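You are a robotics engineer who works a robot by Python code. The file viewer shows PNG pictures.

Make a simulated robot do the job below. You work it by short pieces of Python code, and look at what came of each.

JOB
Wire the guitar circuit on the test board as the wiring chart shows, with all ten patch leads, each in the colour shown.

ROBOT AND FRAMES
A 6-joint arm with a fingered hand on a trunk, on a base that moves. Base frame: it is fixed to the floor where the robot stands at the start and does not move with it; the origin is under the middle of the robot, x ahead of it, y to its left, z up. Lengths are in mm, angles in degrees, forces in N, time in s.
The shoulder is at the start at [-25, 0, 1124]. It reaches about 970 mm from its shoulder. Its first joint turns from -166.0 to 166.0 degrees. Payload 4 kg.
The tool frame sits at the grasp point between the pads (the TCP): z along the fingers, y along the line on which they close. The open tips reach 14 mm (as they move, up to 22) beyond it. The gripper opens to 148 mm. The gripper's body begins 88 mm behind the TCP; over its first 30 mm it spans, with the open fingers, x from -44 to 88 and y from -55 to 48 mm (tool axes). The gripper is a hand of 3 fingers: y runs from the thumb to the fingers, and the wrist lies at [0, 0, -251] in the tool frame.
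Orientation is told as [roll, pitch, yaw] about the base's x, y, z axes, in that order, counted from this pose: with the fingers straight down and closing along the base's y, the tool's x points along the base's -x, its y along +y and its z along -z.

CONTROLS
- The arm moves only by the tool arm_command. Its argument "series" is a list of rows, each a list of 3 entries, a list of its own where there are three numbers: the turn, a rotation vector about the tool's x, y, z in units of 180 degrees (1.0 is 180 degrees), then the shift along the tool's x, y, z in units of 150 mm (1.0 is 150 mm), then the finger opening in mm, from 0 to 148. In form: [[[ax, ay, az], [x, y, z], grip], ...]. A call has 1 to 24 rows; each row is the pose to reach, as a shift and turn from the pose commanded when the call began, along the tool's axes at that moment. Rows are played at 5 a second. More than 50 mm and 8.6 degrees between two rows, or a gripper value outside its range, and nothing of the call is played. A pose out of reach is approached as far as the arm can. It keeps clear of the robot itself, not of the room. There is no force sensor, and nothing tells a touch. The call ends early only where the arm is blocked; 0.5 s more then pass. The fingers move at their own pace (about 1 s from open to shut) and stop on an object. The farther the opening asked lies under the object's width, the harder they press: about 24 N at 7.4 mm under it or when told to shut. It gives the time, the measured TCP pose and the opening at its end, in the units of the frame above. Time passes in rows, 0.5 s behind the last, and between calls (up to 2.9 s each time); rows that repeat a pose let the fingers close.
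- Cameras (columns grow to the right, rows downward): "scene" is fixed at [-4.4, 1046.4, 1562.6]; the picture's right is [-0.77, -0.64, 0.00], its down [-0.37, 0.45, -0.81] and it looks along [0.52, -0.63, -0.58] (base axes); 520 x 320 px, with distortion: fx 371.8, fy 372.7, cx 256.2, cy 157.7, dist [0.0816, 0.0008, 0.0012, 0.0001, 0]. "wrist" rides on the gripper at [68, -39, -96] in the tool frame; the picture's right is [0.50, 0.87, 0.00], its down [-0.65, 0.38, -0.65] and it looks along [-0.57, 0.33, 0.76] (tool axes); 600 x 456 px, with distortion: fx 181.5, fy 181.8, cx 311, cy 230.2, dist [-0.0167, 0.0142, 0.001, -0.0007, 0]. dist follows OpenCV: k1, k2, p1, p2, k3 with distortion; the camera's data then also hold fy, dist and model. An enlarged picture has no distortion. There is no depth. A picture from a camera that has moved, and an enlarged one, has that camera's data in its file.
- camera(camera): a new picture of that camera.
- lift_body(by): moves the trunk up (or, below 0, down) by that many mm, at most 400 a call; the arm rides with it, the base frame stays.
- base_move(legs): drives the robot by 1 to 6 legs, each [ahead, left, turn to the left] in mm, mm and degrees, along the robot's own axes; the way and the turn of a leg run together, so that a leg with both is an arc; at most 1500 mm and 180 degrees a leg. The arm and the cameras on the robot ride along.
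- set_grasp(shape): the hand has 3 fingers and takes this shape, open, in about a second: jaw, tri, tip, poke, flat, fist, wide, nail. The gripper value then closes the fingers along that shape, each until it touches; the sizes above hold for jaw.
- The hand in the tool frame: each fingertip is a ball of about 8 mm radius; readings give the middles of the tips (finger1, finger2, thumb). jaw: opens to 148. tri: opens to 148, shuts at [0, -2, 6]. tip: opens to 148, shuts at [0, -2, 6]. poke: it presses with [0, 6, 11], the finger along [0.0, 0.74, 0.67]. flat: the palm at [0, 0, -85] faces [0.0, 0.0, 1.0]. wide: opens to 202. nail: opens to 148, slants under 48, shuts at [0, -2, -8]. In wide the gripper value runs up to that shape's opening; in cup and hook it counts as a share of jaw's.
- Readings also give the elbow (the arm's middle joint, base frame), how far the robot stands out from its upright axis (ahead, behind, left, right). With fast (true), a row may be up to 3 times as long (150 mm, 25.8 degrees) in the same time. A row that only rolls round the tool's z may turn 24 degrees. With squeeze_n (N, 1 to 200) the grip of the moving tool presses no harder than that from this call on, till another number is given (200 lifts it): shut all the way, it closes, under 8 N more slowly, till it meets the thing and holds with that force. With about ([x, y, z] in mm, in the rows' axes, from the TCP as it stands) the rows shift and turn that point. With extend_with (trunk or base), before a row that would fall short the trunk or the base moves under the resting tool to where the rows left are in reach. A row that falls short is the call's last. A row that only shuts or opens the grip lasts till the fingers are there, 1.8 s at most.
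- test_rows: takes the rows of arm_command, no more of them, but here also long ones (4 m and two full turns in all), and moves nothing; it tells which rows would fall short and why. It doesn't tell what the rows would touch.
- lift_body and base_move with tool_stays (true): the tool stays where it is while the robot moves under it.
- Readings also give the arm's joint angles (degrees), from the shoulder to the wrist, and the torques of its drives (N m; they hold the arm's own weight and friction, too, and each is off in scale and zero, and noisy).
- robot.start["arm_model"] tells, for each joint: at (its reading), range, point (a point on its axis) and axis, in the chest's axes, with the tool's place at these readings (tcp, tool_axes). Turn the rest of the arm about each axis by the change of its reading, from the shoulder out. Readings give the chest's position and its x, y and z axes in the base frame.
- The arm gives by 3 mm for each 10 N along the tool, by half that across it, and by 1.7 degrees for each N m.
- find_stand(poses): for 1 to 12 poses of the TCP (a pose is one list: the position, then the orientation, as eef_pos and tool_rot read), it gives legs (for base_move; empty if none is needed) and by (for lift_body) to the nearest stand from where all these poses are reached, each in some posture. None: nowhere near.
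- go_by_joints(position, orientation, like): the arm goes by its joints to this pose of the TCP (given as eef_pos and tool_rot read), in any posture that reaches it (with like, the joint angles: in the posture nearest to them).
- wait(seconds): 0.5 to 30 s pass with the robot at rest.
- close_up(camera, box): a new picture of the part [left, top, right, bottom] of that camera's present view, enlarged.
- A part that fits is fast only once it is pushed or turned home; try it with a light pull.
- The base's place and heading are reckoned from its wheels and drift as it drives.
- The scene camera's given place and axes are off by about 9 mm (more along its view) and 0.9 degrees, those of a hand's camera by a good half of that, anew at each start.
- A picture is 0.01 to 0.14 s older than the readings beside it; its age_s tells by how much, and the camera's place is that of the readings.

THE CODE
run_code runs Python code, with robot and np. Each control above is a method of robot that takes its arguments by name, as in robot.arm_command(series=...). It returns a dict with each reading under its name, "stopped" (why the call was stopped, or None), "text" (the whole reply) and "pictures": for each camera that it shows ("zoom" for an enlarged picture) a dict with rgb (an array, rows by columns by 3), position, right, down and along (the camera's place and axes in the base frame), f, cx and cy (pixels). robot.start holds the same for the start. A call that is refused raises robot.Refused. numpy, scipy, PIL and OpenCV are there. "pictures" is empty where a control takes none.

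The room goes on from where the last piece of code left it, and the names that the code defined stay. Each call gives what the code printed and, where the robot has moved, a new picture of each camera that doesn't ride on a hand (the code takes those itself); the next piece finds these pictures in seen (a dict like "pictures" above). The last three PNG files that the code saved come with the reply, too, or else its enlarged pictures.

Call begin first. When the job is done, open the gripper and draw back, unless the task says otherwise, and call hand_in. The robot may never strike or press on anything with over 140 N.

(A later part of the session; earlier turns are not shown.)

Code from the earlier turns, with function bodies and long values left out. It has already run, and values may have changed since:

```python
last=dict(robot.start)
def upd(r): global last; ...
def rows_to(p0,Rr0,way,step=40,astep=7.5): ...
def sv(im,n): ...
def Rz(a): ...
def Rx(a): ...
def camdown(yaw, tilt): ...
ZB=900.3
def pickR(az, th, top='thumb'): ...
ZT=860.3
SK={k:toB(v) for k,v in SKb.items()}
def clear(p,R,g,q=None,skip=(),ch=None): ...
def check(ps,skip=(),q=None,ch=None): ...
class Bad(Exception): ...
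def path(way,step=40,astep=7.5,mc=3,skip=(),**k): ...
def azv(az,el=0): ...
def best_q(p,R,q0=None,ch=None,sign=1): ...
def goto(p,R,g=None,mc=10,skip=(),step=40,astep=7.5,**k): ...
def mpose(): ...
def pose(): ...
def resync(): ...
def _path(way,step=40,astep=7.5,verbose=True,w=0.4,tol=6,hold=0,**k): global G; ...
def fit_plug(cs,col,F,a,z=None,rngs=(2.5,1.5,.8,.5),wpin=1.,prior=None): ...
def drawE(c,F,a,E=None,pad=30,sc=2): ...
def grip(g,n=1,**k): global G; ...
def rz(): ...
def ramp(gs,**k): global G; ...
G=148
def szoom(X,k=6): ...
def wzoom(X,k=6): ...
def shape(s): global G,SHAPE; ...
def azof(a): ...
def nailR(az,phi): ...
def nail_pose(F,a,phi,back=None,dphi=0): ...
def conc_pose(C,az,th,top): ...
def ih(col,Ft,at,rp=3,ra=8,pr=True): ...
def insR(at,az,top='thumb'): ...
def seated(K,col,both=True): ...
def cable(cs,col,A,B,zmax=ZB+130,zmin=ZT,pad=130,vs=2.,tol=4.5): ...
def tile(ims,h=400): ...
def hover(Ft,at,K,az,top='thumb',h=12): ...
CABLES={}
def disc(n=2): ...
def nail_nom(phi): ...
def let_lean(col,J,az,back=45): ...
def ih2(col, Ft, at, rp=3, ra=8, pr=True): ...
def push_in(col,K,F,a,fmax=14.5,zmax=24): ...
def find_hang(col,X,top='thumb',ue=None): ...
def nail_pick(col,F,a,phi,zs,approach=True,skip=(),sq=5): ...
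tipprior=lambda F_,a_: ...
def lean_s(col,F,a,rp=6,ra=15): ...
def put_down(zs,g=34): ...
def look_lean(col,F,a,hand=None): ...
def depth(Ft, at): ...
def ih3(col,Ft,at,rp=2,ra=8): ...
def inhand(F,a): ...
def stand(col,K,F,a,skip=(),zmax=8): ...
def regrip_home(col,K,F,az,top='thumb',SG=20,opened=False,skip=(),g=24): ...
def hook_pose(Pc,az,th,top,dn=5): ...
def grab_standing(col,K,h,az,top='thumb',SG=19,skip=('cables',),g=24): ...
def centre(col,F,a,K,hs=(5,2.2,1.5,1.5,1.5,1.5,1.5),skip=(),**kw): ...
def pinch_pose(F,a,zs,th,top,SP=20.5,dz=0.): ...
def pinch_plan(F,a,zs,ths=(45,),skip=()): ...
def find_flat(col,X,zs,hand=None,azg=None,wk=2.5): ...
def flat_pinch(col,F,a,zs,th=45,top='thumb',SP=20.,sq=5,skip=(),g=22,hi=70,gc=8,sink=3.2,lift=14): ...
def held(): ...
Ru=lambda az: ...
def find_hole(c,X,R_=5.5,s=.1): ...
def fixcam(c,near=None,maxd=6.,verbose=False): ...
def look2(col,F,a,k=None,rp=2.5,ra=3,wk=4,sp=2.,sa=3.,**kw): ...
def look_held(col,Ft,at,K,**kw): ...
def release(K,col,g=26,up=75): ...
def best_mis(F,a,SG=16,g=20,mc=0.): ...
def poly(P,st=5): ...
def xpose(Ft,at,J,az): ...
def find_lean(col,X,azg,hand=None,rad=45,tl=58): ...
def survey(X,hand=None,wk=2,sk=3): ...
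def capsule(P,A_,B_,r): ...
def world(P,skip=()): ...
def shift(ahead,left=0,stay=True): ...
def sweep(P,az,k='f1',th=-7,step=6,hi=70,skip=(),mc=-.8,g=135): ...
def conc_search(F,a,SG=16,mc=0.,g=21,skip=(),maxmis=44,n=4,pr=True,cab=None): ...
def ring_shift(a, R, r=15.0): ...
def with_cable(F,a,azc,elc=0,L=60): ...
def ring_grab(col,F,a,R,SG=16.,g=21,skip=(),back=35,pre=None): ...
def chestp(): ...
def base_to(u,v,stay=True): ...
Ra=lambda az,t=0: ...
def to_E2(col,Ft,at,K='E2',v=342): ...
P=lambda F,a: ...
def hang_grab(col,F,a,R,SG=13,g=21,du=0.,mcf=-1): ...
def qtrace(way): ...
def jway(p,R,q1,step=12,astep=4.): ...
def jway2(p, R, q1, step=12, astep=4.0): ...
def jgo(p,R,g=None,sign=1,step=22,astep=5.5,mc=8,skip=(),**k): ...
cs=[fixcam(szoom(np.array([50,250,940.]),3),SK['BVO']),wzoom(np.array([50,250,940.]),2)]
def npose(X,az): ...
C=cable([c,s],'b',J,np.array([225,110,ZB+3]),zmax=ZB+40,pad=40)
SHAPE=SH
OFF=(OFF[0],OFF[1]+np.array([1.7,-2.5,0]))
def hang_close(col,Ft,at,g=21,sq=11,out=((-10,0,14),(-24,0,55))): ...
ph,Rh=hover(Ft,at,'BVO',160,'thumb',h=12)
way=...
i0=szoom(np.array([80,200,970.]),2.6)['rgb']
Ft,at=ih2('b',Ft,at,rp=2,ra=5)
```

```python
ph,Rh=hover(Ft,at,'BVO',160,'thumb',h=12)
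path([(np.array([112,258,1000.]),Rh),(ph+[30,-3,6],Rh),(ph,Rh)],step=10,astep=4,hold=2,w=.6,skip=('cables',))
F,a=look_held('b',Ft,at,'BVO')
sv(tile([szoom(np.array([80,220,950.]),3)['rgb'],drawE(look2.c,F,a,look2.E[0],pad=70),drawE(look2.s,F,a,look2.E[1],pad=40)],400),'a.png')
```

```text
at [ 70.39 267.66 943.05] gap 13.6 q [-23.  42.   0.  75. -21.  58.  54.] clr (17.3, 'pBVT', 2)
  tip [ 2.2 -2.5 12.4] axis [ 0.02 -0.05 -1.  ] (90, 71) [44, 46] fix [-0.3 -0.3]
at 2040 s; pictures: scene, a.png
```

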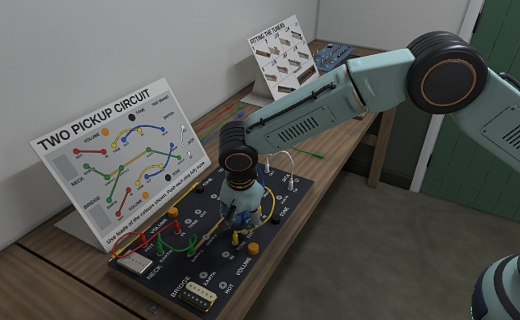

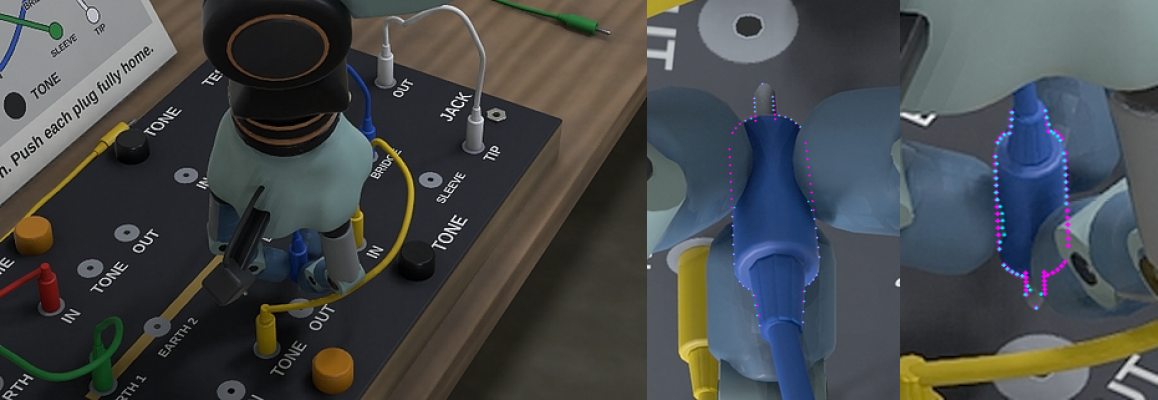

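```python
F,a=stand('b','BVO',F,a,skip=('cables',),zmax=7); print(rz())
```

```text
tip [-0.4 -0.1  5.6] axis [ 0.   -0.01 -1.  ] (85, 69) [38, 47] fix [ 1.2 -0.1]
  tip [-0.2 -0.4  1.5] axis [ 0.01 -0.01 -1.  ] (83, 66) [36, 47] fix [-0.  -0.6]
  push  1:-0.8 3:0.7 6:2.2 8:3.4
  tip [ 0.3 -0.6 -6.9] axis [-0.02 -0.04 -1.  ] (81, 66) [38, 43] fix [-0.3 -1.8]
('r', array([12.3, 10.3, 11.7]), 'z', array([5.2, 4.1, 4.5]), 13.1, 2046.1)
at 2046 s; pictures: scene, a.png
```

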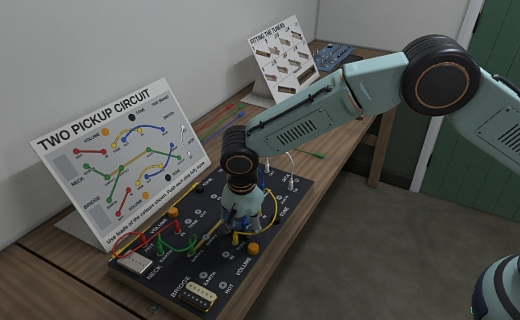

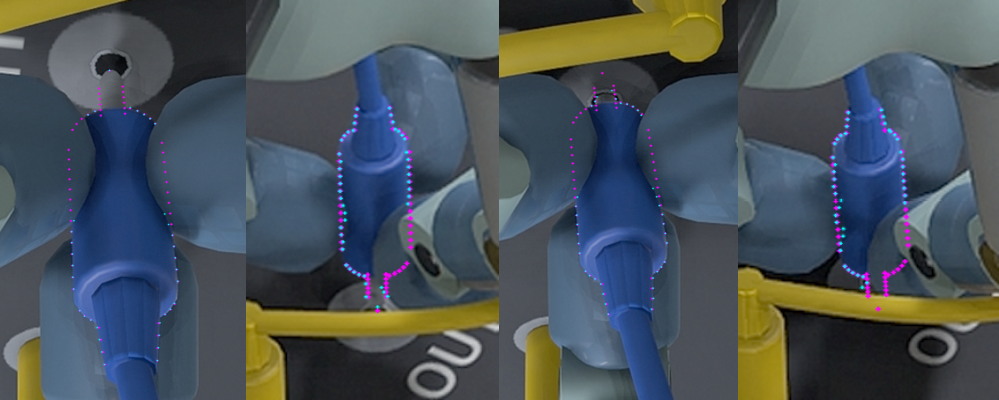

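```python
h=regrip_home('b','BVO',F,168,top='thumb',SG=19,skip=('cables',),g=22); print(h)
sv(szoom(np.array([80,220,950.]),3)['rgb'],'b.png')
```

```text
hand off [-0.6  0.4 -1.2] 4
  tip [ 0.1  0.  -6.6] axis [-0.02 -0.03 -1.  ] (96, 89) [50, 46] fix [ 0.5 -0.2]
   r [10.4  9.7 11.9] z [4.  4.2 4.8] 12.8 2053.5
  push  9:4.8 12:6.3 13:8.7 15:11.4 16:12.3 18:10.1 19:11.1 21:11.6 22:15.3
  seated BVO [-0.12 -0.07 -0.27] [ 0.01  0.   -1.  ] (30, 20)
  seated BVO [ 0.06 -0.24 -0.51] [ 0. -0. -1.] (95, 88)
-0.267296740981692
at 2065 s; pictures: scene, a.png, b.png
```

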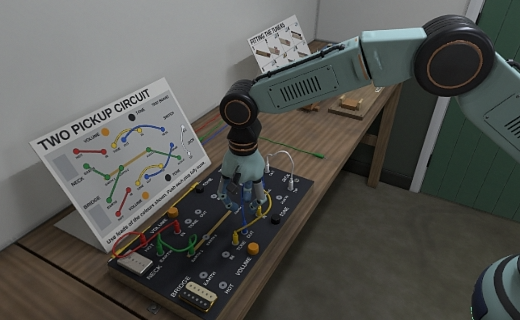

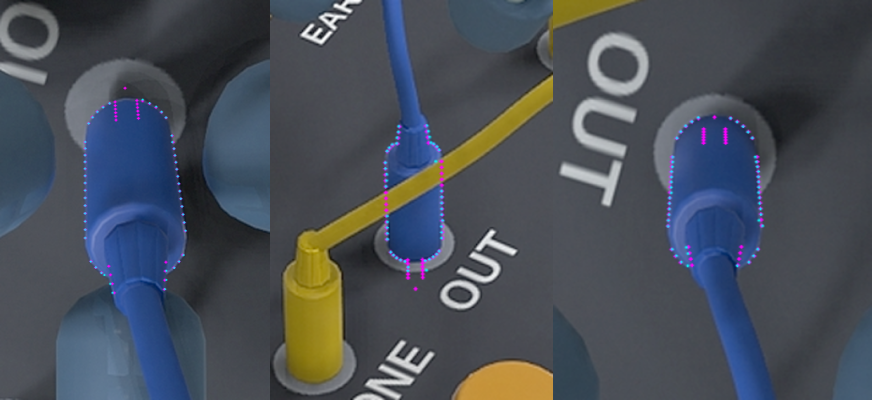

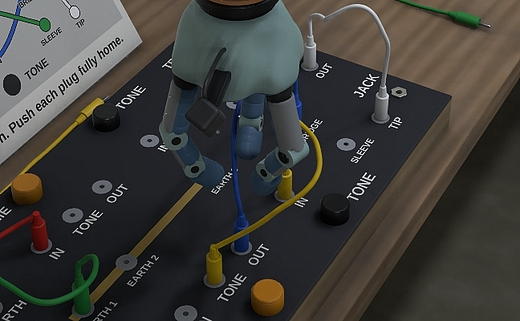

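```python
grip(40,1); p,R=pose(); _path([(p+[0,0,75],R)],step=10,w=0,tol=10)
goto(np.array([130,200,1120.]),camdown(0,8),100,hold=2)
cs=[fixcam(szoom(np.array([80,200,950.]),3),SK['E3']),wzoom(np.array([80,200,950.]),1.8)]
C=cable(cs,'b',SK['BVO']+[0,0,37],SK['SWB']+[0,0,37],pad=90,zmax=ZB+160); print(len(C)*5); print(C[::4].round()); CABLES['B2']=C
C=cable(cs,'y',SK['BTI']+[0,0,37],SK['BVT']+[0,0,37],pad=110); print(len(C)*5); print(C[::4].round())
sv(tile([cs[0]['rgb'],cs[1]['rgb']],420),'a.png')
```

```text
Traceback (most recent call last):
  File "code299", line 2, in <module>
    goto(np.array([130,200,1120.]),camdown(0,8),100,hold=2)
    ~~~~^^^^^^^^^^^^^^^^^^^^^^^^^^^^^^^^^^^^^^^^^^^^^^^^^^^
  File "code24", line 15, in goto
    if q1 is None: raise Bad('no ik')
                   ^^^^^^^^^^^^^^^^^^
Bad: no ik
at 2068 s; pictures: scene
```

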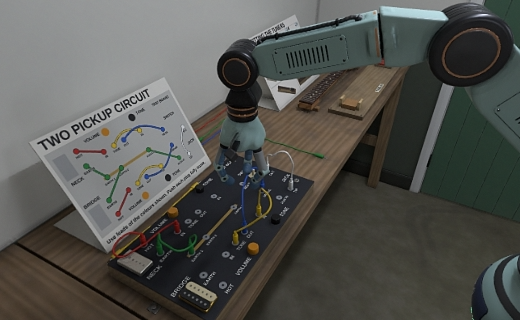

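```python
p,R=pose(); path([(p+[-20,-20,20],R)],w=0,verbose=False)
base_to(-345,25)
def rereg():
    global OFF
    if SHAPE!='jaw': shape('jaw')
    goto(np.array([110,230,1125.]),camdown(0,8),135,hold=2,verbose=False,w=.8)
    for it in range(2):
        e=disc(); Q=Rz(e[5]); pm=mpose()[0]; print('  disc',e.round(2))
        if np.hypot(e[0],e[1])<.7 and abs(e[5])<.15: break
        OFF=(Q@OFF[0],Q@(OFF[1]-pm)+pm+[e[0],e[1],0]); resync()
rereg()
goto(np.array([150,200,1120.]),camdown(0,8),100,hold=2)
cs=[fixcam(szoom(np.array([80,200,950.]),3),SK['E3']),wzoom(np.array([80,200,950.]),1.8)]
C=cable(cs,'b',SK['BVO']+[0,0,37],SK['SWB']+[0,0,37],pad=90,zmax=ZB+160); print(len(C)*5); print(C[::4].round()); CABLES['B2']=C
C=cable(cs,'y',SK['BTI']+[0,0,37],SK['BVT']+[0,0,37],pad=110); print(len(C)*5); print(C[::4].round())
sv(tile([cs[0]['rgb'],cs[1]['rgb']],420),'a.png')
```

```text
base None [121.9, 268.3, 8.7] chest [-342.   20. 1127.] tcp [  54.  244. 1087.]
  disc [-2.25  2.69  0.24  0.02 -0.01  0.24 11.  ]
  disc [-0.13 -0.1   0.23  0.03 -0.04  0.   17.  ]
at [ 149.56  200.72 1119.62] gap 95.2 q [-23.  18.   0.  85.  -0.  78. -39.] clr (115.4, 'cW', 20)
245
[[  69.  267.  939.]
 [  75.  263.  957.]
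 [  81.  257.  975.]
 [  89.  243.  984.]
 [  95.  230.  996.]
 [ 100.  213. 1004.]
 [ 105.  194. 1009.]
 [ 109.  175. 1010.]
 [ 109.  156. 1005.]
 [ 111.  139.  995.]
 [ 110.  126.  980.]
 [ 108.  116.  963.]
 [ 107.  113.  944.]]
110
[[ 69. 197. 937.]
 [ 69. 198. 917.]
 [ 59. 200. 903.]
 [ 47. 207. 917.]
 [ 38. 215. 933.]
 [ 29. 224. 948.]]
at 2078 s; pictures: scene, a.png
```

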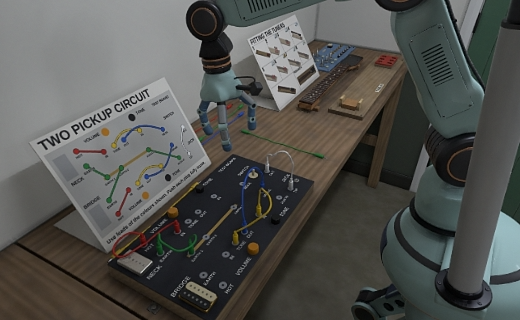

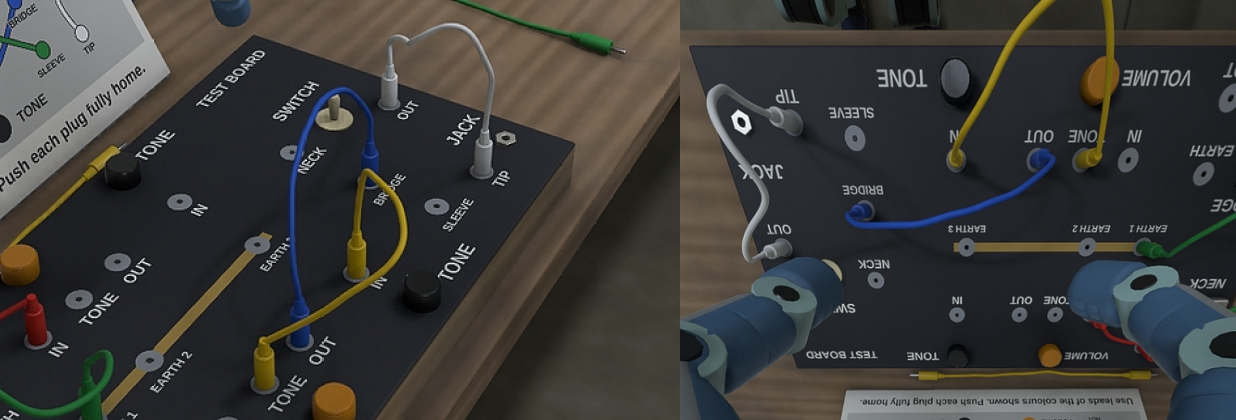

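```python
F,a=find_flat('g',[50,-179],ZT,azg=180)
SH=SHAPE;SHAPE='nail'
for phi in range(0,360,60):
    p,R=nail_pose(F,a,phi); q=best_q(p,R); Rd=nailR(105,phi); qd=best_q(np.array([200,222,905.]),Rd)
    pd=np.array([195,238,908.])-Rd@nail_nom(phi)[0]
    print(phi,None if q is None else q.round(),None if qd is None else qd[6].round(),[x for x in clear(pd,Rd,32) if x[1]!='board'][:2])
SHAPE=SH
```

```text
lies [  38.9 -176.3  866.3] 178.6 (65, 44)
0 [  27.   27.    0.  122.    9.   24. -124.] 9.0 [(1.7, 'tN', 13), (25.8, 'vN', 5)]
60 None -50.0 [(-6.7, 'cB2', 35), (21.4, 'tN', 13)]
120 [ 27.  27.   0. 122.   9.  24. 116.] -111.0 [(1.7, 'tN', 23), (25.8, 'vN', 15)]
180 [ 28.  27.   0. 122.   9.  24.  55.] -171.0 [(21.4, 'tN', 23), (43.2, 'bench', 0)]
240 [ 27.  27.   0. 122.   9.  24.  -4.] 130.0 [(1.7, 'tN', 3), (25.8, 'vN', 25)]
300 [ 28.  27.   0. 122.   9.  24. -65.] 69.0 [(21.4, 'tN', 3), (43.2, 'bench', 0)]
at 2081 s; pictures: scene, a.png
```

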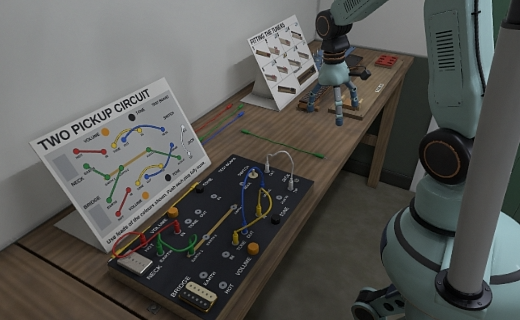

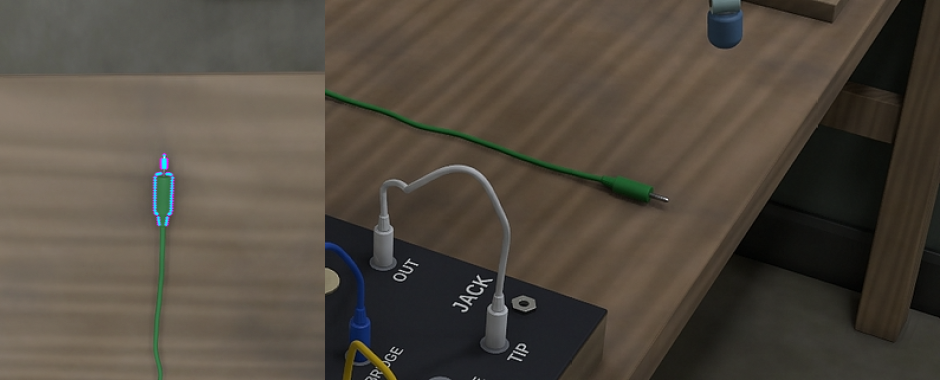

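```python
Ft,at=nail_pick('g',F,a,300,ZT); i0=nail_pick.ims[-1]
way=[npose((12,-130,895),170),npose((2,-75,920),160),npose((80,-70,955),150),npose((180,-40,990),130),npose((225,45,985),112)]
qtrace(way); path(way[:2],step=12,astep=5,w=0,mc=6); i1=szoom(np.array([200,-120,880.]),3)['rgb']
path(way[2:],step=14,astep=5,w=0,mc=6); print(rz())
sv(tile([i0,i1,szoom(np.array([250,-60,900.]),3)['rgb']],350),'a.png')
```

```text
refit [-1.06  0.97  0.8 ] -1.2 (64, 42)
  down -3 3.0
  held r [15.5 13.5 16. ] z [-7.5 -9.5 -8.9] 15.8 2093.5
  n 30 min q5 24.0 maxstep [2. 1. 0. 3. 1. 2. 4.] err 0.2 end [-2. 27.  0. 93. -0. 53. 39.]
at [ 13.62 -84.02 915.5 ] gap 15.4 q [ 17.  12.   0. 135.   6.  25. -33.] clr (23.6, 'bench', 0)
at [226.07  30.33 980.5 ] gap 16.0 q [-2. 26.  0. 93. -0. 52. 39.] clr (52.4, 'cW', 23)
('r', array([15.2, 13.7, 16. ]), 'z', array([-8.1, -9.2, -8.9]), 16.0, 2100.6)
at 2101 s; pictures: scene, a.png
```

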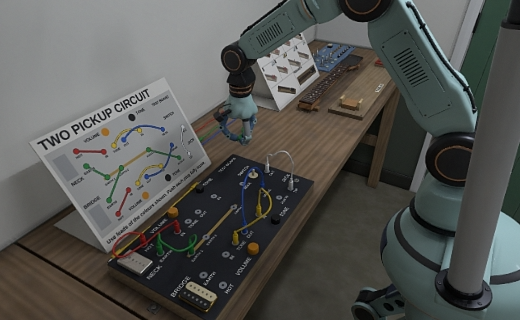

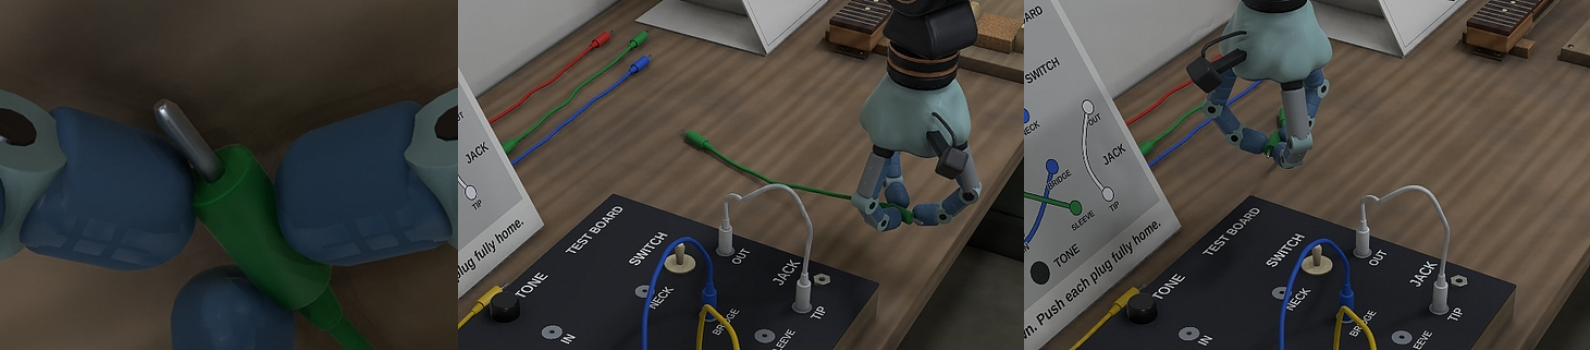

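```python
way=[npose((215,140,950),105),npose((205,205,922),103)]
path(way,step=10,astep=5,w=0,mc=3); print(rz())
sv(tile([szoom(np.array([260,-20,890.]),3.5)['rgb'],wzoom(np.array([270,-20,890.]),1.6)['rgb']],420),'a.png')
```

```text
at [203.76 190.35 917.5 ] gap 16.0 q [-20.  33.   0.  94.  -4.  45.  68.] clr (12.9, 'tN', 3)
('r', array([15.1, 13.7, 16. ]), 'z', array([-8.8, -9.2, -8.9]), 16.0, 2105.0)
at 2105 s; pictures: scene, a.png
```

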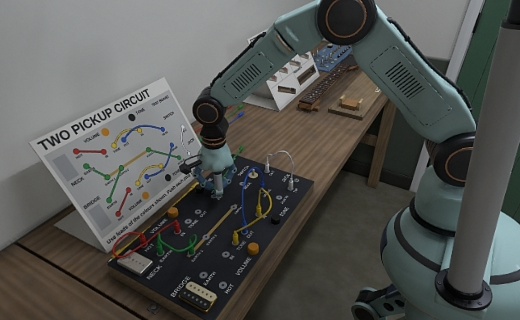

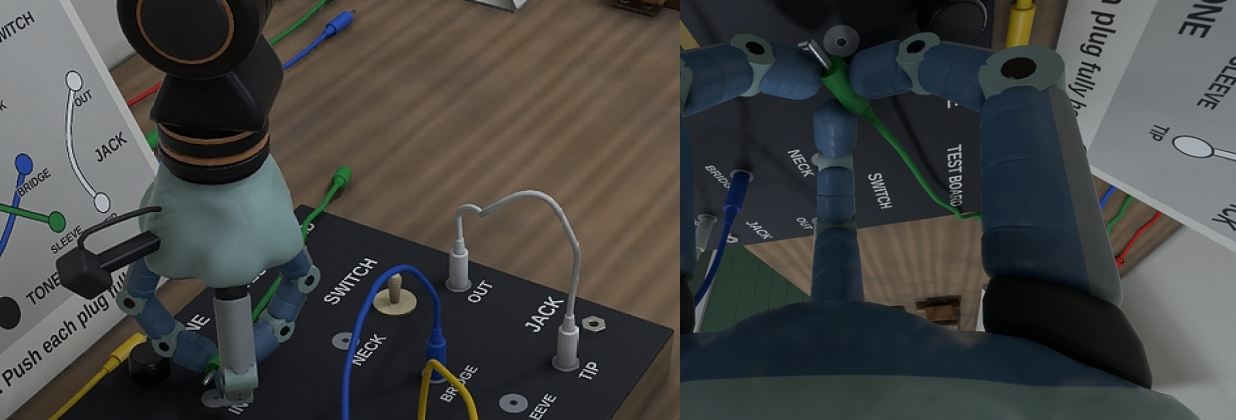

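```python
ims=[]
for X in ((200,225,912),(197,238,911),(195,248,911)):
    path([npose(X,103)],step=5,astep=5,w=0,mc=1,verbose=False,hold=1); ims.append(szoom(np.array([265,-20,890.]),6)['rgb'][40:280,130:390])
sv(tile(ims+[wzoom(np.array([270,-20,890.]),3)['rgb']],380),'a.png'); print(rz())
```

```text
('r', array([15.3, 14.5, 16. ]), 'z', array([-8.7, -8.7, -8.9]), 16.1, 2108.5)
at 2109 s; pictures: scene, a.png
```

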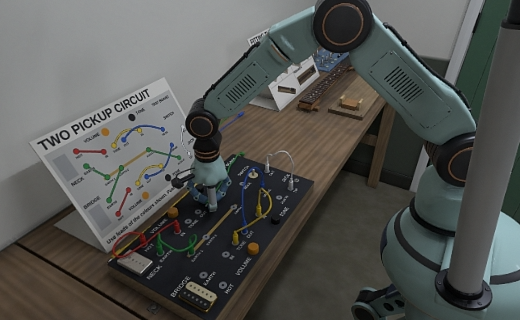

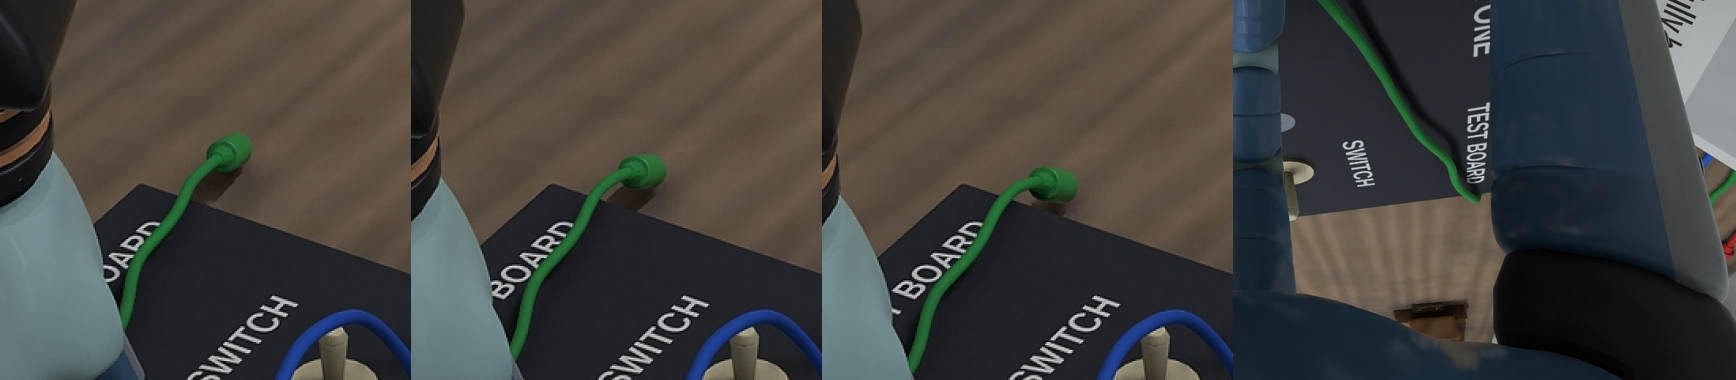

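```python
path([npose((193,258,910),103)],step=4,astep=5,w=0,mc=1,verbose=False,hold=1); i0=szoom(np.array([265,-20,890.]),6)['rgb'][40:280,130:390]
put_down(ZB); i1=szoom(np.array([265,-20,890.]),6)['rgb'][40:280,130:390]
sv(tile([i0,i1],380),'b.png')
F,a=find_lean('g',[263,-35,880],-80,tl=48)
```

```text
Traceback (most recent call last):
  File "code220", line 3, in find_lean
    X=np.array(X,float); c,_=survey(X,hand=[X[0]-70,X[1]-20,1050] if hand is None else hand,wk=3,sk=6); c=wzoom(X,3); s=szoom(X,6)
                             ~~~~~~^^^^^^^^^^^^^^^^^^^^^^^^^^^^^^^^^^^^^^^^^^^^^^^^^^^^^^^^^^^^^^^^^^^
  File "code221", line 7, in survey
    goto(hp,camdown(0,t),135,hold=2,verbose=False)
    ~~~~^^^^^^^^^^^^^^^^^^^^^^^^^^^^^^^^^^^^^^^^^^
  File "code24", line 27, in goto
    return path(way,step=step*1.15,astep=min(8.4,astep*1.12),mc=mc,skip=skip,**k)
  File "code22", line 74, in path
    if we>2 or worst[0]<mc or q[3]<12: raise Bad(f'refused: reach {we:.1f} clear {worst} jump {jump:.0f} q {q}')
                                       ^^^^^^^^^^^^^^^^^^^^^^^^^^^^^^^^^^^^^^^^^^^^^^^^^^^^^^^^^^^^^^^^^^^^^^^^^
Bad: refused: reach 0.2 clear (4.3, 'cB2', 20) jump 9 q [  7.39  23.11   0.    86.98  -0.17  70.16 -68.35]
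at 2116 s; pictures: scene, b.png
```

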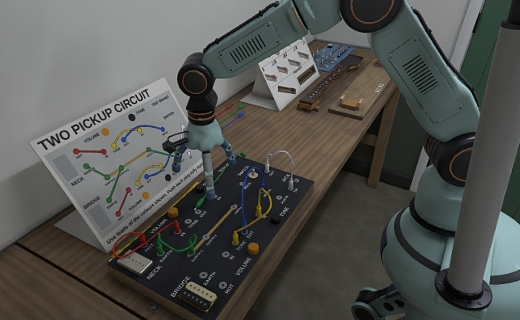

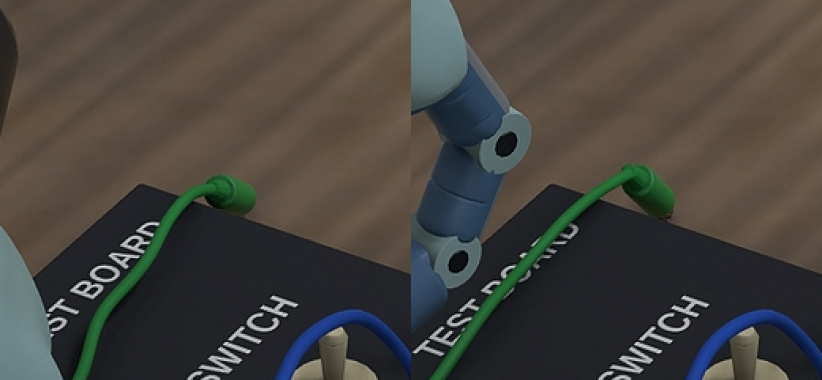

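```python
p,R=pose(); path([(p+[10,0,75],R)],verbose=False,w=0,mc=2)
F,a=find_lean('g',[258,-30,884],-90,tl=48,hand=[195,-60,1060])
with_cable(F,a,104,3,60); Rs=conc_search(F,a,mc=.8)
```

```text
blob [264. -36. 883.] [0.9, 0.9]
  F [264.8 -45.8 870.3] az -81 tilt 40 joint [261. -23. 898.] tip z -0.3 (102, 78)
   0 mis 20 clr 3.1 z [-0.13 -0.42 -0.9 ] thumb az -77 [ -6.  47.   0.  76. -28.  62. -79.] [[246, -30, 882], [277, -25, 876], [267, -52, 890]]
   1 mis 20 clr 3.1 z [-0.13 -0.42 -0.9 ] thumb az 160 [ -6.  47.   0.  76. -28.  62.  41.] [[277, -25, 876], [267, -52, 890], [246, -30, 882]]
   2 mis 20 clr 3.4 z [-0.03 -0.36 -0.93] thumb az -79 [ -5.  42.   0.  84. -28.  52. -78.] [[246, -30, 881], [277, -25, 878], [266, -53, 889]]
   3 mis 20 clr 3.4 z [-0.03 -0.36 -0.93] thumb az 161 [ -5.  42.   0.  84. -28.  52.  42.] [[277, -25, 878], [266, -53, 889], [246, -30, 881]]
at 2121 s; pictures: scene, a.png
```

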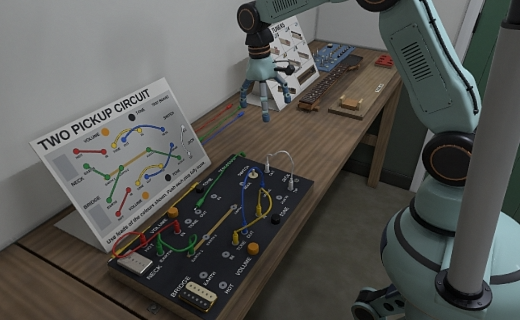

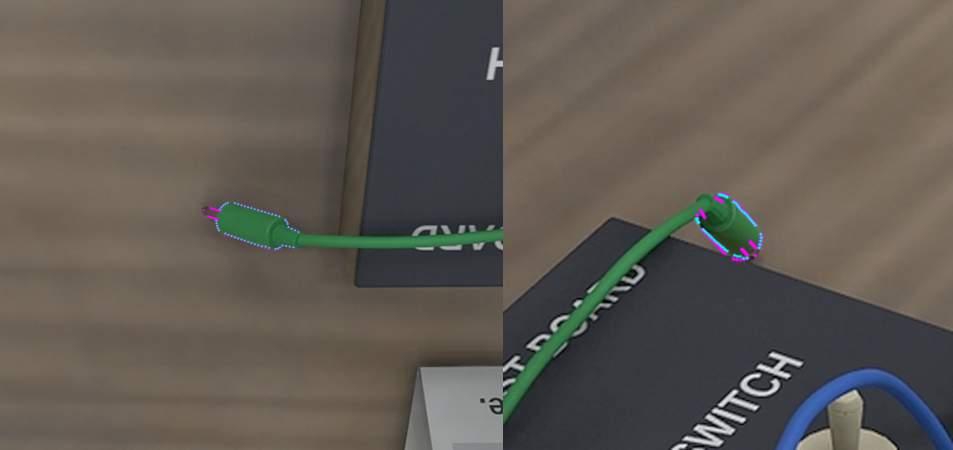

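```python
tmp=CABLES.pop('tmp')
for top in ('thumb','f1','f2'):
    print(top,[(az,)+[x for x in clear(*conc_pose(SK['SLEEVE']+[0,0,20],az,-10,top),22) if x[1]!='board'][0] for az in range(-80,70,15)])
    print('   E3',[(az,)+[x for x in clear(*conc_pose(SK['E3']+[0,0,18],az,-18,top),22) if x[1]!='board'][0][:2] for az in range(-30,180,15)])
CABLES['tmp']=tmp
R=Rs[0]@Rz(240); print(best_q(F-a*16-R[:,2]*6,R),azof(-R[:,1]), best_q(F-a*16-R[:,2]*6,Rs[0]@Rz(120)))
sv(let_lean.c['rgb'],'a.png')
```

```text
thumb [(-80, -21.6, 'cW', 30), (-65, -21.5, 'cW', 30), (-50, -20.1, 'cW', 30), (-35, -17.3, 'cW', 30), (-20, -13.4, 'cW', 30), (-5, -12.0, 'cW', 9), (10, -15.8, 'cW', 9), (25, -15.4, 'cW', 9), (40, -11.4, 'cW', 9), (55, -4.4, 'cW', 9)]
   E3 [(-30, 3.6, 'cB2'), (-15, 12.0, 'cB2'), (0, 21.5, 'cB2'), (15, 19.7, 'cB2'), (30, 11.1, 'cB2'), (45, 3.2, 'cB2'), (60, 0.1, 'cB2'), (75, -6.2, 'cB2'), (90, -8.9, 'cB2'), (105, -7.5, 'cB2'), (120, -5.3, 'cB2'), (135, -4.0, 'cB2'), (150, -7.1, 'cB2'), (165, -9.2, 'cB2')]
f1 [(-80, -21.6, 'cW', 30), (-65, -21.5, 'cW', 30), (-50, -20.1, 'cW', 30), (-35, -17.3, 'cW', 30), (-20, -13.4, 'cW', 30), (-5, -12.0, 'cW', 19), (10, -15.8, 'cW', 19), (25, -15.4, 'cW', 19), (40, -11.4, 'cW', 19), (55, -4.4, 'cW', 19)]
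   E3 [(-30, 3.6, 'cB2'), (-15, 12.0, 'cB2'), (0, 21.5, 'cB2'), (15, 19.7, 'cB2'), (30, 11.1, 'cB2'), (45, 3.2, 'cB2'), (60, 0.1, 'cB2'), (75, -6.2, 'cB2'), (90, -8.9, 'cB2'), (105, -7.5, 'cB2'), (120, -5.3, 'cB2'), (135, -12.5, 'cY2'), (150, -7.1, 'cB2'), (165, -9.2, 'cB2')]
f2 [(-80, -21.6, 'cW', 30), (-65, -21.5, 'cW', 30), (-50, -20.1, 'cW', 30), (-35, -17.3, 'cW', 30), (-20, -13.4, 'cW', 30), (-5, -12.0, 'cW', 29), (10, -15.8, 'cW', 29), (25, -15.4, 'cW', 29), (40, -11.4, 'cW', 29), (55, -4.4, 'cW', 29)]
   E3 [(-30, 3.6, 'cB2'), (-15, 12.0, 'cB2'), (0, 21.5, 'cB2'), (15, 19.7, 'cB2'), (30, 11.1, 'cB2'), (45, 3.2, 'cB2'), (60, 0.1, 'cB2'), (75, -6.2, 'cB2'), (90, -8.9, 'cB2'), (105, -7.5, 'cB2'), (120, -5.3, 'cB2'), (135, -4.0, 'cB2'), (150, -7.1, 'cB2'), (165, -9.2, 'cB2')]
[ -5.71  46.7    0.    76.41 -27.98  62.52 160.71] 37.19710224050181 [ -5.71  46.7    0.    76.4  -27.97  62.5   40.69]
at 2121 s; pictures: a.png
```

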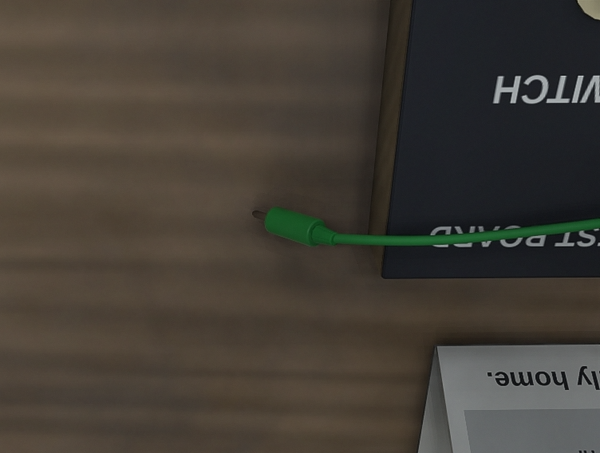

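```python
Ft,at=ring_grab('g',F,a,R,SG=16.)
p,R=pose(); path([(p-R[:,2]*12+[0,-3,6],R),(p+[3,-5,45],R)],step=6,w=0,mc=-4,verbose=False)
grip(6,3,squeeze_n=12); Ft,at=ih2('g',Ft,at,ra=6); print(depth(Ft,at),*rz()); i0=drawE(ih.c,Ft,at,fit_plug.E[0],pad=200)
sv(tile([i0,szoom(np.array([240,80,900.]),3)['rgb']],400),'b.png')
```

```text
refit [-2.2 -0.2 -1.5] [-0.02 -0.01  0.01] (52, 52)
  contact -1.0
   [ 4.4 -0.1 20.3] [0.35 0.01 0.94] ang 20.4 s [-11.4 -20.  -15.8] d [13.  11.3 12.8] (32, 25) gap 14.2
   in [6.0, 5.1, 7.4] r [12.7 13.  12.9] z [5.5 4.8 5.1] 14.2 2136.4
   [ 2.9 -0.4 19.9] [0.22 0.02 0.98] ang 12.5 s [-12.8 -18.2 -16.4] d [12.1 10.6 11.7] (27, 23) gap 13.0
[6.3, 5.2, 5.6] r [11.6 10.9 12.5] z [5.1 3.9 4.1] 13.0 2139.2
at 2139 s; pictures: scene, a.png, b.png
```

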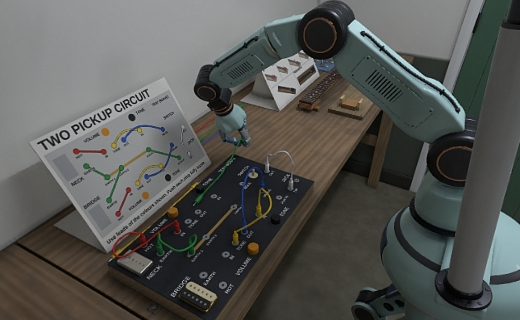

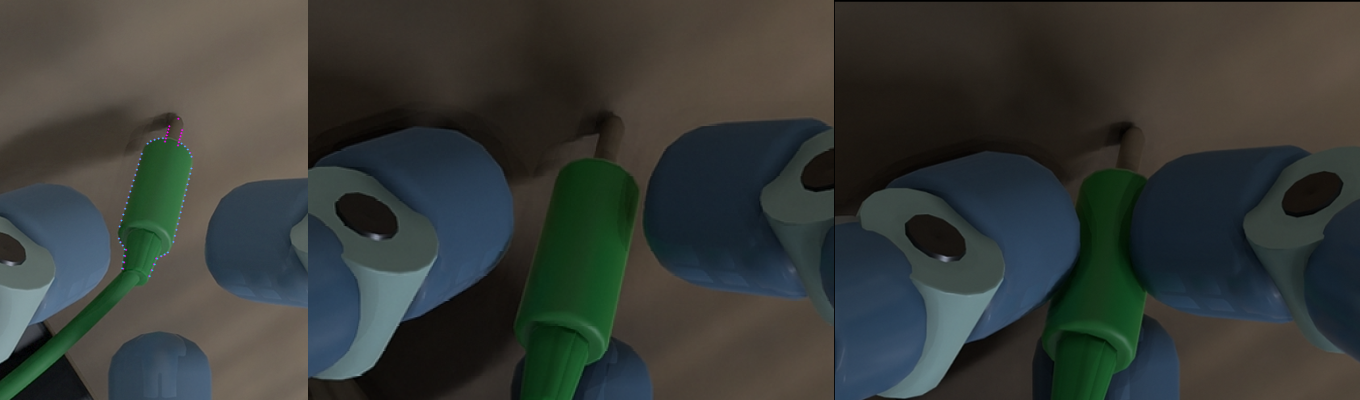

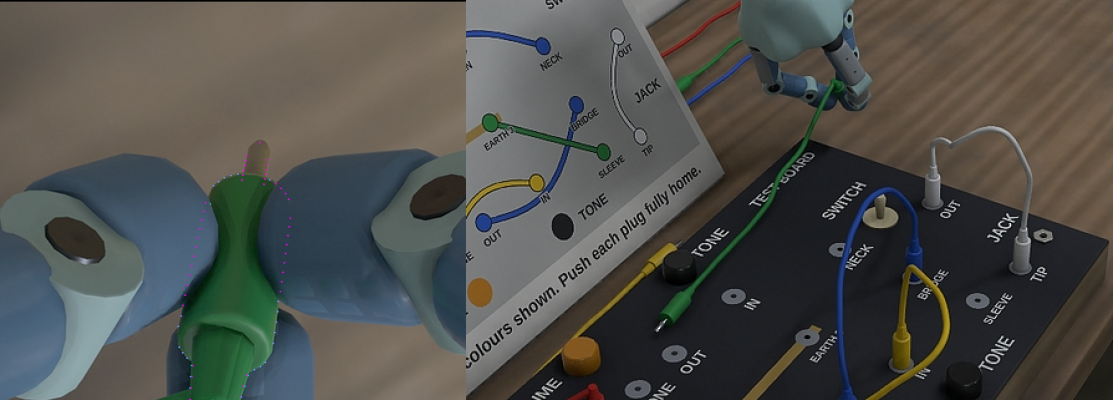

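```python
def to_front(col,Ft,at,top,v=135,az1=20,base=(-490,110),z=1060):
    R1=insR(at,-70,top)
    path([(np.array([270,-30,1000.]),R1),(np.array([268,-30,1120.]),R1)],step=14,astep=5,w=0,verbose=False)
    path([(np.array([262,-55,1205.]),R1)],step=10,astep=5,w=0,verbose=False); upd(robot.wait(seconds=1)); i0=szoom(np.array([250,0,1040.]),2)['rgb']
    if last['finger_gap']<9: raise Bad('lost')
    path([(np.array([130,-65,1190.]),insR(at,-70+(az1+70)/3,top))],step=14,astep=5,w=0,verbose=False)
    base_to(*base)
    path([(np.array([-75,-65,1150.]),insR(at,-70+(az1+70)*2/3,top)),(np.array([-75,v,z*1.]),insR(at,az1,top))],step=14,astep=5,w=0.4)
    Ft,at=ih2(col,Ft,at,rp=2,ra=4); print(depth(Ft,at),*rz())
    sv(tile([i0,drawE(ih.c,Ft,at,fit_plug.E[0],pad=200),szoom(np.array([0,v,930.]),2)['rgb']],380),'a.png'); return Ft,at
Ft,at=to_front('g',Ft,at,'f1',v=135,az1=30)
for az in (30,45,55,65):
    ph,Rh=hover(Ft,at,'SLEEVE',az,'f1',h=12); print(az,best_q(ph,Rh).round(),clear(ph,Rh,8)[:3],clear(ph-[0,0,25],Rh,22)[:4])
```

```text
base None [-1.5, 318.4, 8.9] chest [-459.   91. 1128.] tcp [ 131.  -63. 1190.]
at [ -75.13  134.67 1060.01] gap 10.0 q [-15.   2.   0. 118. -11.  62.  50.] clr (105.1, 'cY2', 6)
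   [ 1.6  0.3 20.9] [0.14 0.06 0.99] ang 8.6 s [-14.  -16.6 -15.4] d [11.5 10.6 11.9] (26, 18) gap 10.0
[5.9, 5.2, 5.9] r [10.8 11.  12.4] z [5.4 5.4 6.2] 10.0 2160.4
30 [ -6.  27.   0. 100.  -7.  53.  40.] [(-10.3, 'cW', 18), (-1.8, 'cB2', 7), (21.9, 'pSWB', 3)] [(-14.1, 'cW', 19), (-2.1, 'cB2', 8), (4.1, 'board', 0), (5.2, 'cY2', 34)]
45 [ -7.  26.   0. 101.  -9.  51.  27.] [(-12.7, 'cW', 18), (6.2, 'cB2', 8), (20.0, 'cY2', 34)] [(-11.4, 'cW', 19), (-4.3, 'cY2', 34), (1.6, 'cB2', 9), (4.1, 'board', 0)]
55 [ -7.  26.   0. 102. -11.  50.  19.] [(-8.4, 'cW', 18), (12.3, 'cB2', 8), (20.5, 'cY2', 34)] [(-7.2, 'cW', 19), (-1.3, 'cY2', 34), (4.1, 'board', 0), (7.6, 'cB2', 9)]
65 [ -8.  25.   0. 104. -12.  48.  10.] [(-4.7, 'cW', 17), (20.1, 'cB2', 8), (24.5, 'cY2', 6)] [(-2.4, 'cW', 19), (4.1, 'board', 0), (10.8, 'cY2', 34), (15.4, 'cB2', 9)]
at 2162 s; pictures: scene, a.png
```

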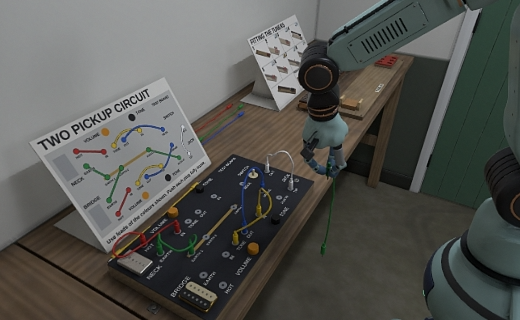

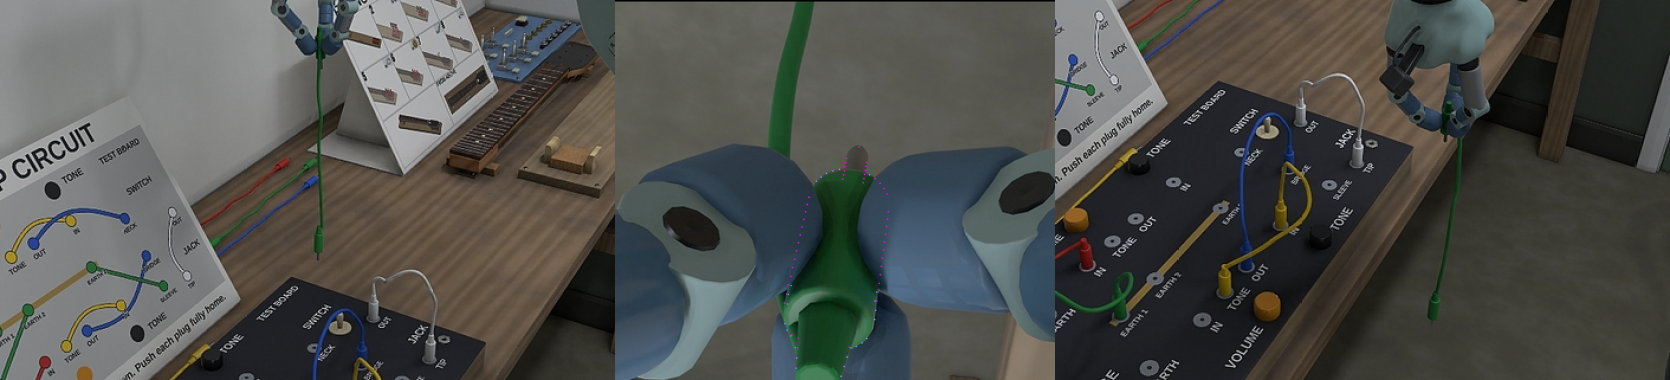

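```python
ph,Rh=hover(Ft,at,'SLEEVE',62,'f1',h=12)
way=[(np.array([-30,138,1030.]),insR(at,55,'f1')),(np.array([35,134,1020.]),Rh),(ph+[-3,14,40],Rh),(ph+[0,8,10],Rh),(ph,Rh)]
print([check(rows_to(*pose(),[(w[0],w[1],G) for w in way[:k]],10,5))[1] for k in (2,3,4,5)])
path(way,step=10,astep=5,hold=2,w=.6,skip=('cables',))
F,a=look_held('g',Ft,at,'SLEEVE')
sv(tile([szoom(np.array([30,115,880.]),2.6)['rgb'],drawE(look2.c,F,a,look2.E[0],pad=70),drawE(look2.s,F,a,look2.E[1],pad=40)],400),'a.png')
```

```text
[(26.4, 'cW', 14), (3.9, 'cW', 16), (-1.3, 'cW', 16), (-4.8, 'cW', 18)]
at [ 54.78 113.88 946.75] gap 10.0 q [ -8.  25.   0. 104. -12.  48.  14.] clr (30.3, 'board', 0)
  tip [-0.2 -2.6 11.7] axis [-0.   -0.03 -1.  ] (79, 51) [32, 47] fix [ 1.1 -1.5]
at 2172 s; pictures: scene, a.png
```

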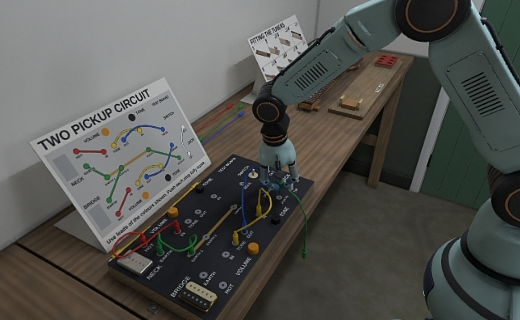

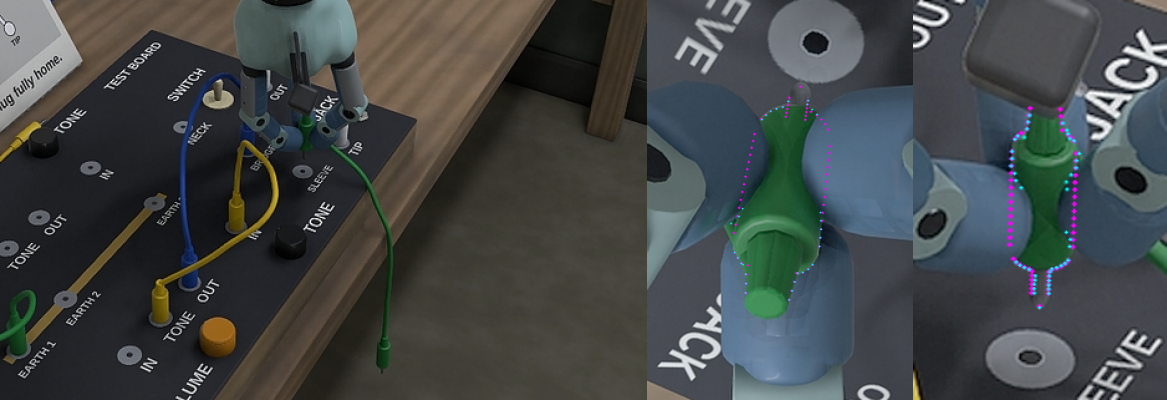

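```python
def insert2(col,K,F,a,g=23,up=100,fmax=12.5):
    F,a=stand(col,K,F,a,skip=('cables',),zmax=7); d=-(F+13.5*a-SK[K])[2]
    if d<5: raise Bad('not in')
    grip(4,3,squeeze_n=15); print('  ',*rz())
    z,f=push_in(col,K,F,a,fmax=fmax,zmax=22); h=seated(K,col,both=False); ims=[seated.im]
    if h<1.0: h=release(K,col,g=g,up=up); ims.append(seated.im)
    sv(tile(ims+[szoom(SK[K]+[0,30,0],2.6)['rgb']],380),'b.png'); return h
h=insert2('g','SLEEVE',F,a,g=22,up=115)
```

```text
tip [-0.1  1.9  5.7] axis [ 0.01  0.02 -1.  ] (67, 41) [27, 40] fix [ 0.8 -0.7]
  tip [0.2 0.2 2.7] axis [-0.01  0.03 -1.  ] (72, 48) [27, 45] fix [ 0.4 -0.8]
  push  -0:-0.0 2:0.1 5:3.1 7:3.7
  tip [ 0.2 -0.5 -6.7] axis [ 0.    0.01 -1.  ] (75, 62) [32, 43] fix [ 0.1 -0.3]
   r [10.8 11.1 12.1] z [5.4 3.9 4.8] 9.9 2178.9
  push  9:2.2 12:4.8 13:6.4 15:5.9 16:5.5 18:5.6 19:8.1 21:10.8 22:15.1
  seated SLEEVE [ 0.3   0.04 -0.18] [ 0.01 -0.01 -1.  ] (32, 18)
  seated SLEEVE [ 0.06 -0.21 -0.52] [-0.    0.01 -1.  ] (95, 78)
at 2191 s; pictures: scene, a.png, b.png
```

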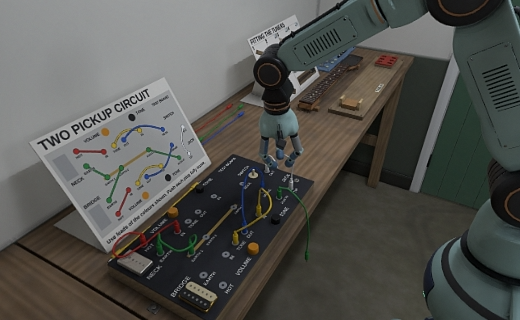

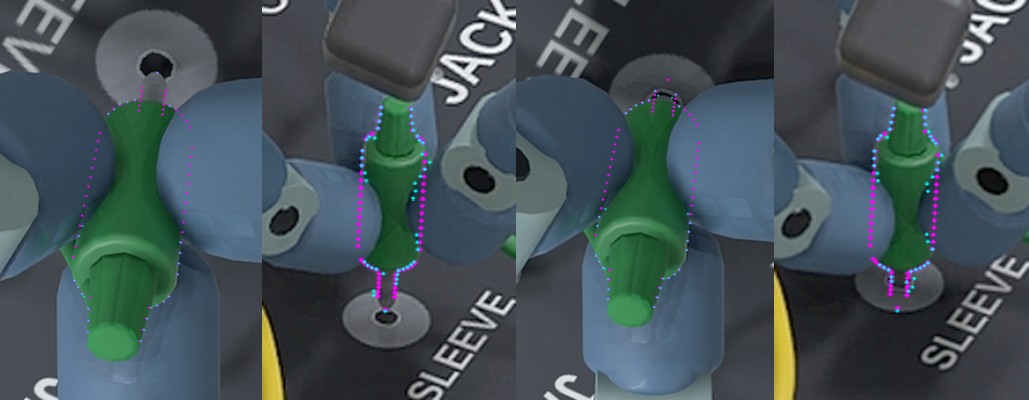

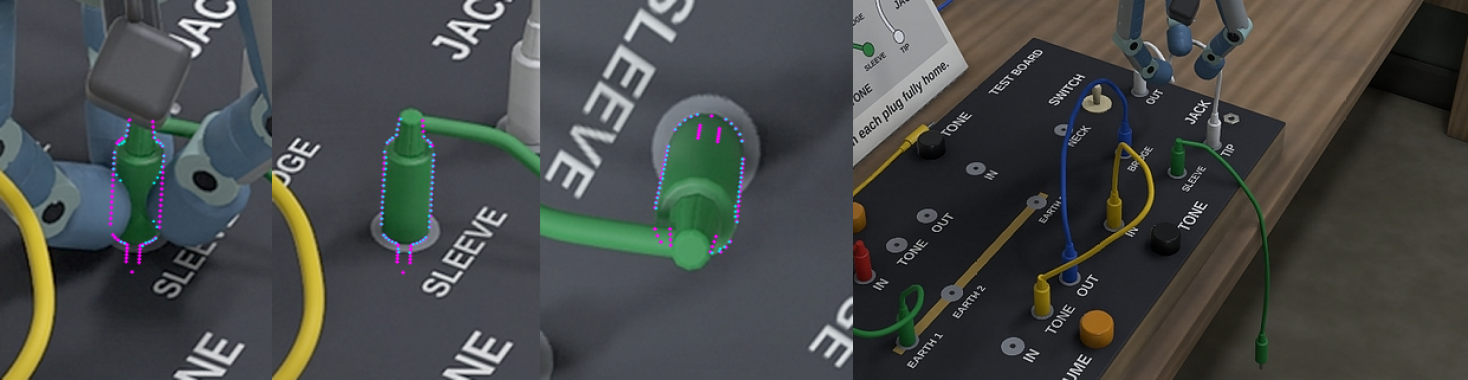

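```python
p,R=pose(); path([(p+[-5,5,35],R)],w=0,verbose=False,skip=('cables',))
goto(np.array([-55,110,1085.]),pickR(180,-8,'f1'),30,verbose=False,mc=3)
base_to(-560,80)
F,a=find_hang('g',[-32,95,712],top='f1')
def hang_opts(F,a,top):
  for th in (-15,-20,-25,-30):
    for lat in (0,-12,-20):
        R=Rx(lat)@pickR(180,th,top); p=F-a*13.5+ring_shift(a,R)-R[:,2]*6; q=best_q(p,R); q2=best_q(p-R[:,2]*75+[-8,0,10],R)
        print(th,lat,None if q is None else q.round(),q2 is not None,clear(p,R,21,q)[:1],clear(p-R[:,2]*45,R,21,q)[:1],round(np.degrees(np.arccos(R[:,2]@a))))
hang_opts(F,a,'f1')
```

```text
base None [-101.2, 292.7, 8.9] chest [-560.   78. 1127.] tcp [ -55.  109. 1084.]
  scene ray [-32.  86. 695.] 5.7
  tri [-33.9  94.9 705.8] [1.0, 1.0]
  F [-34.26  94.43 692.17] az 170 tilt 2 (99, 61) [44, 55]
-15 0 None True [(2.0, 'bench', 30)] [(10.9, 'bench', 17)] 17
-15 -12 [  -9.   51.    0.  112. -105.   15.   -9.] True [(1.8, 'bench', 30)] [(8.7, 'bench', 27)] 21
-15 -20 [-13.  53.   0. 110. -94.  24. -19.] True [(1.5, 'bench', 30)] [(8.1, 'bench', 27)] 26
-20 0 None False [(7.6, 'bench', 13)] [(20.2, 'bench', 17)] 22
-20 -12 [ -10.   52.    0.  115. -129.   20.   15.] True [(7.4, 'bench', 13)] [(18.4, 'bench', 27)] 25
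-20 -20 [ -14.   53.    0.  113. -112.   27.   -0.] True [(7.1, 'bench', 13)] [(16.9, 'bench', 26)] 30
-25 0 None False [(9.6, 'bench', 10)] [(28.6, 'bench', 10)] 27
-25 -12 [ -10.   52.    0.  118. -143.   27.   29.] True [(9.4, 'bench', 10)] [(25.8, 'bench', 26)] 30
-25 -20 [ -14.   54.    0.  116. -126.   32.   14.] True [(8.9, 'bench', 10)] [(24.3, 'bench', 26)] 34
-30 0 None False [(10.3, 'bench', 10)] [(32.8, 'bench', 10)] 32
-30 -12 [ -10.   54.    0.  121. -151.   35.   37.] True [(10.0, 'bench', 10)] [(32.5, 'bench', 10)] 34
-30 -20 [ -14.   55.    0.  119. -136.   38.   24.] True [(9.5, 'bench', 10)] [(32.0, 'bench', 10)] 38
at 2200 s; pictures: scene, a.png
```

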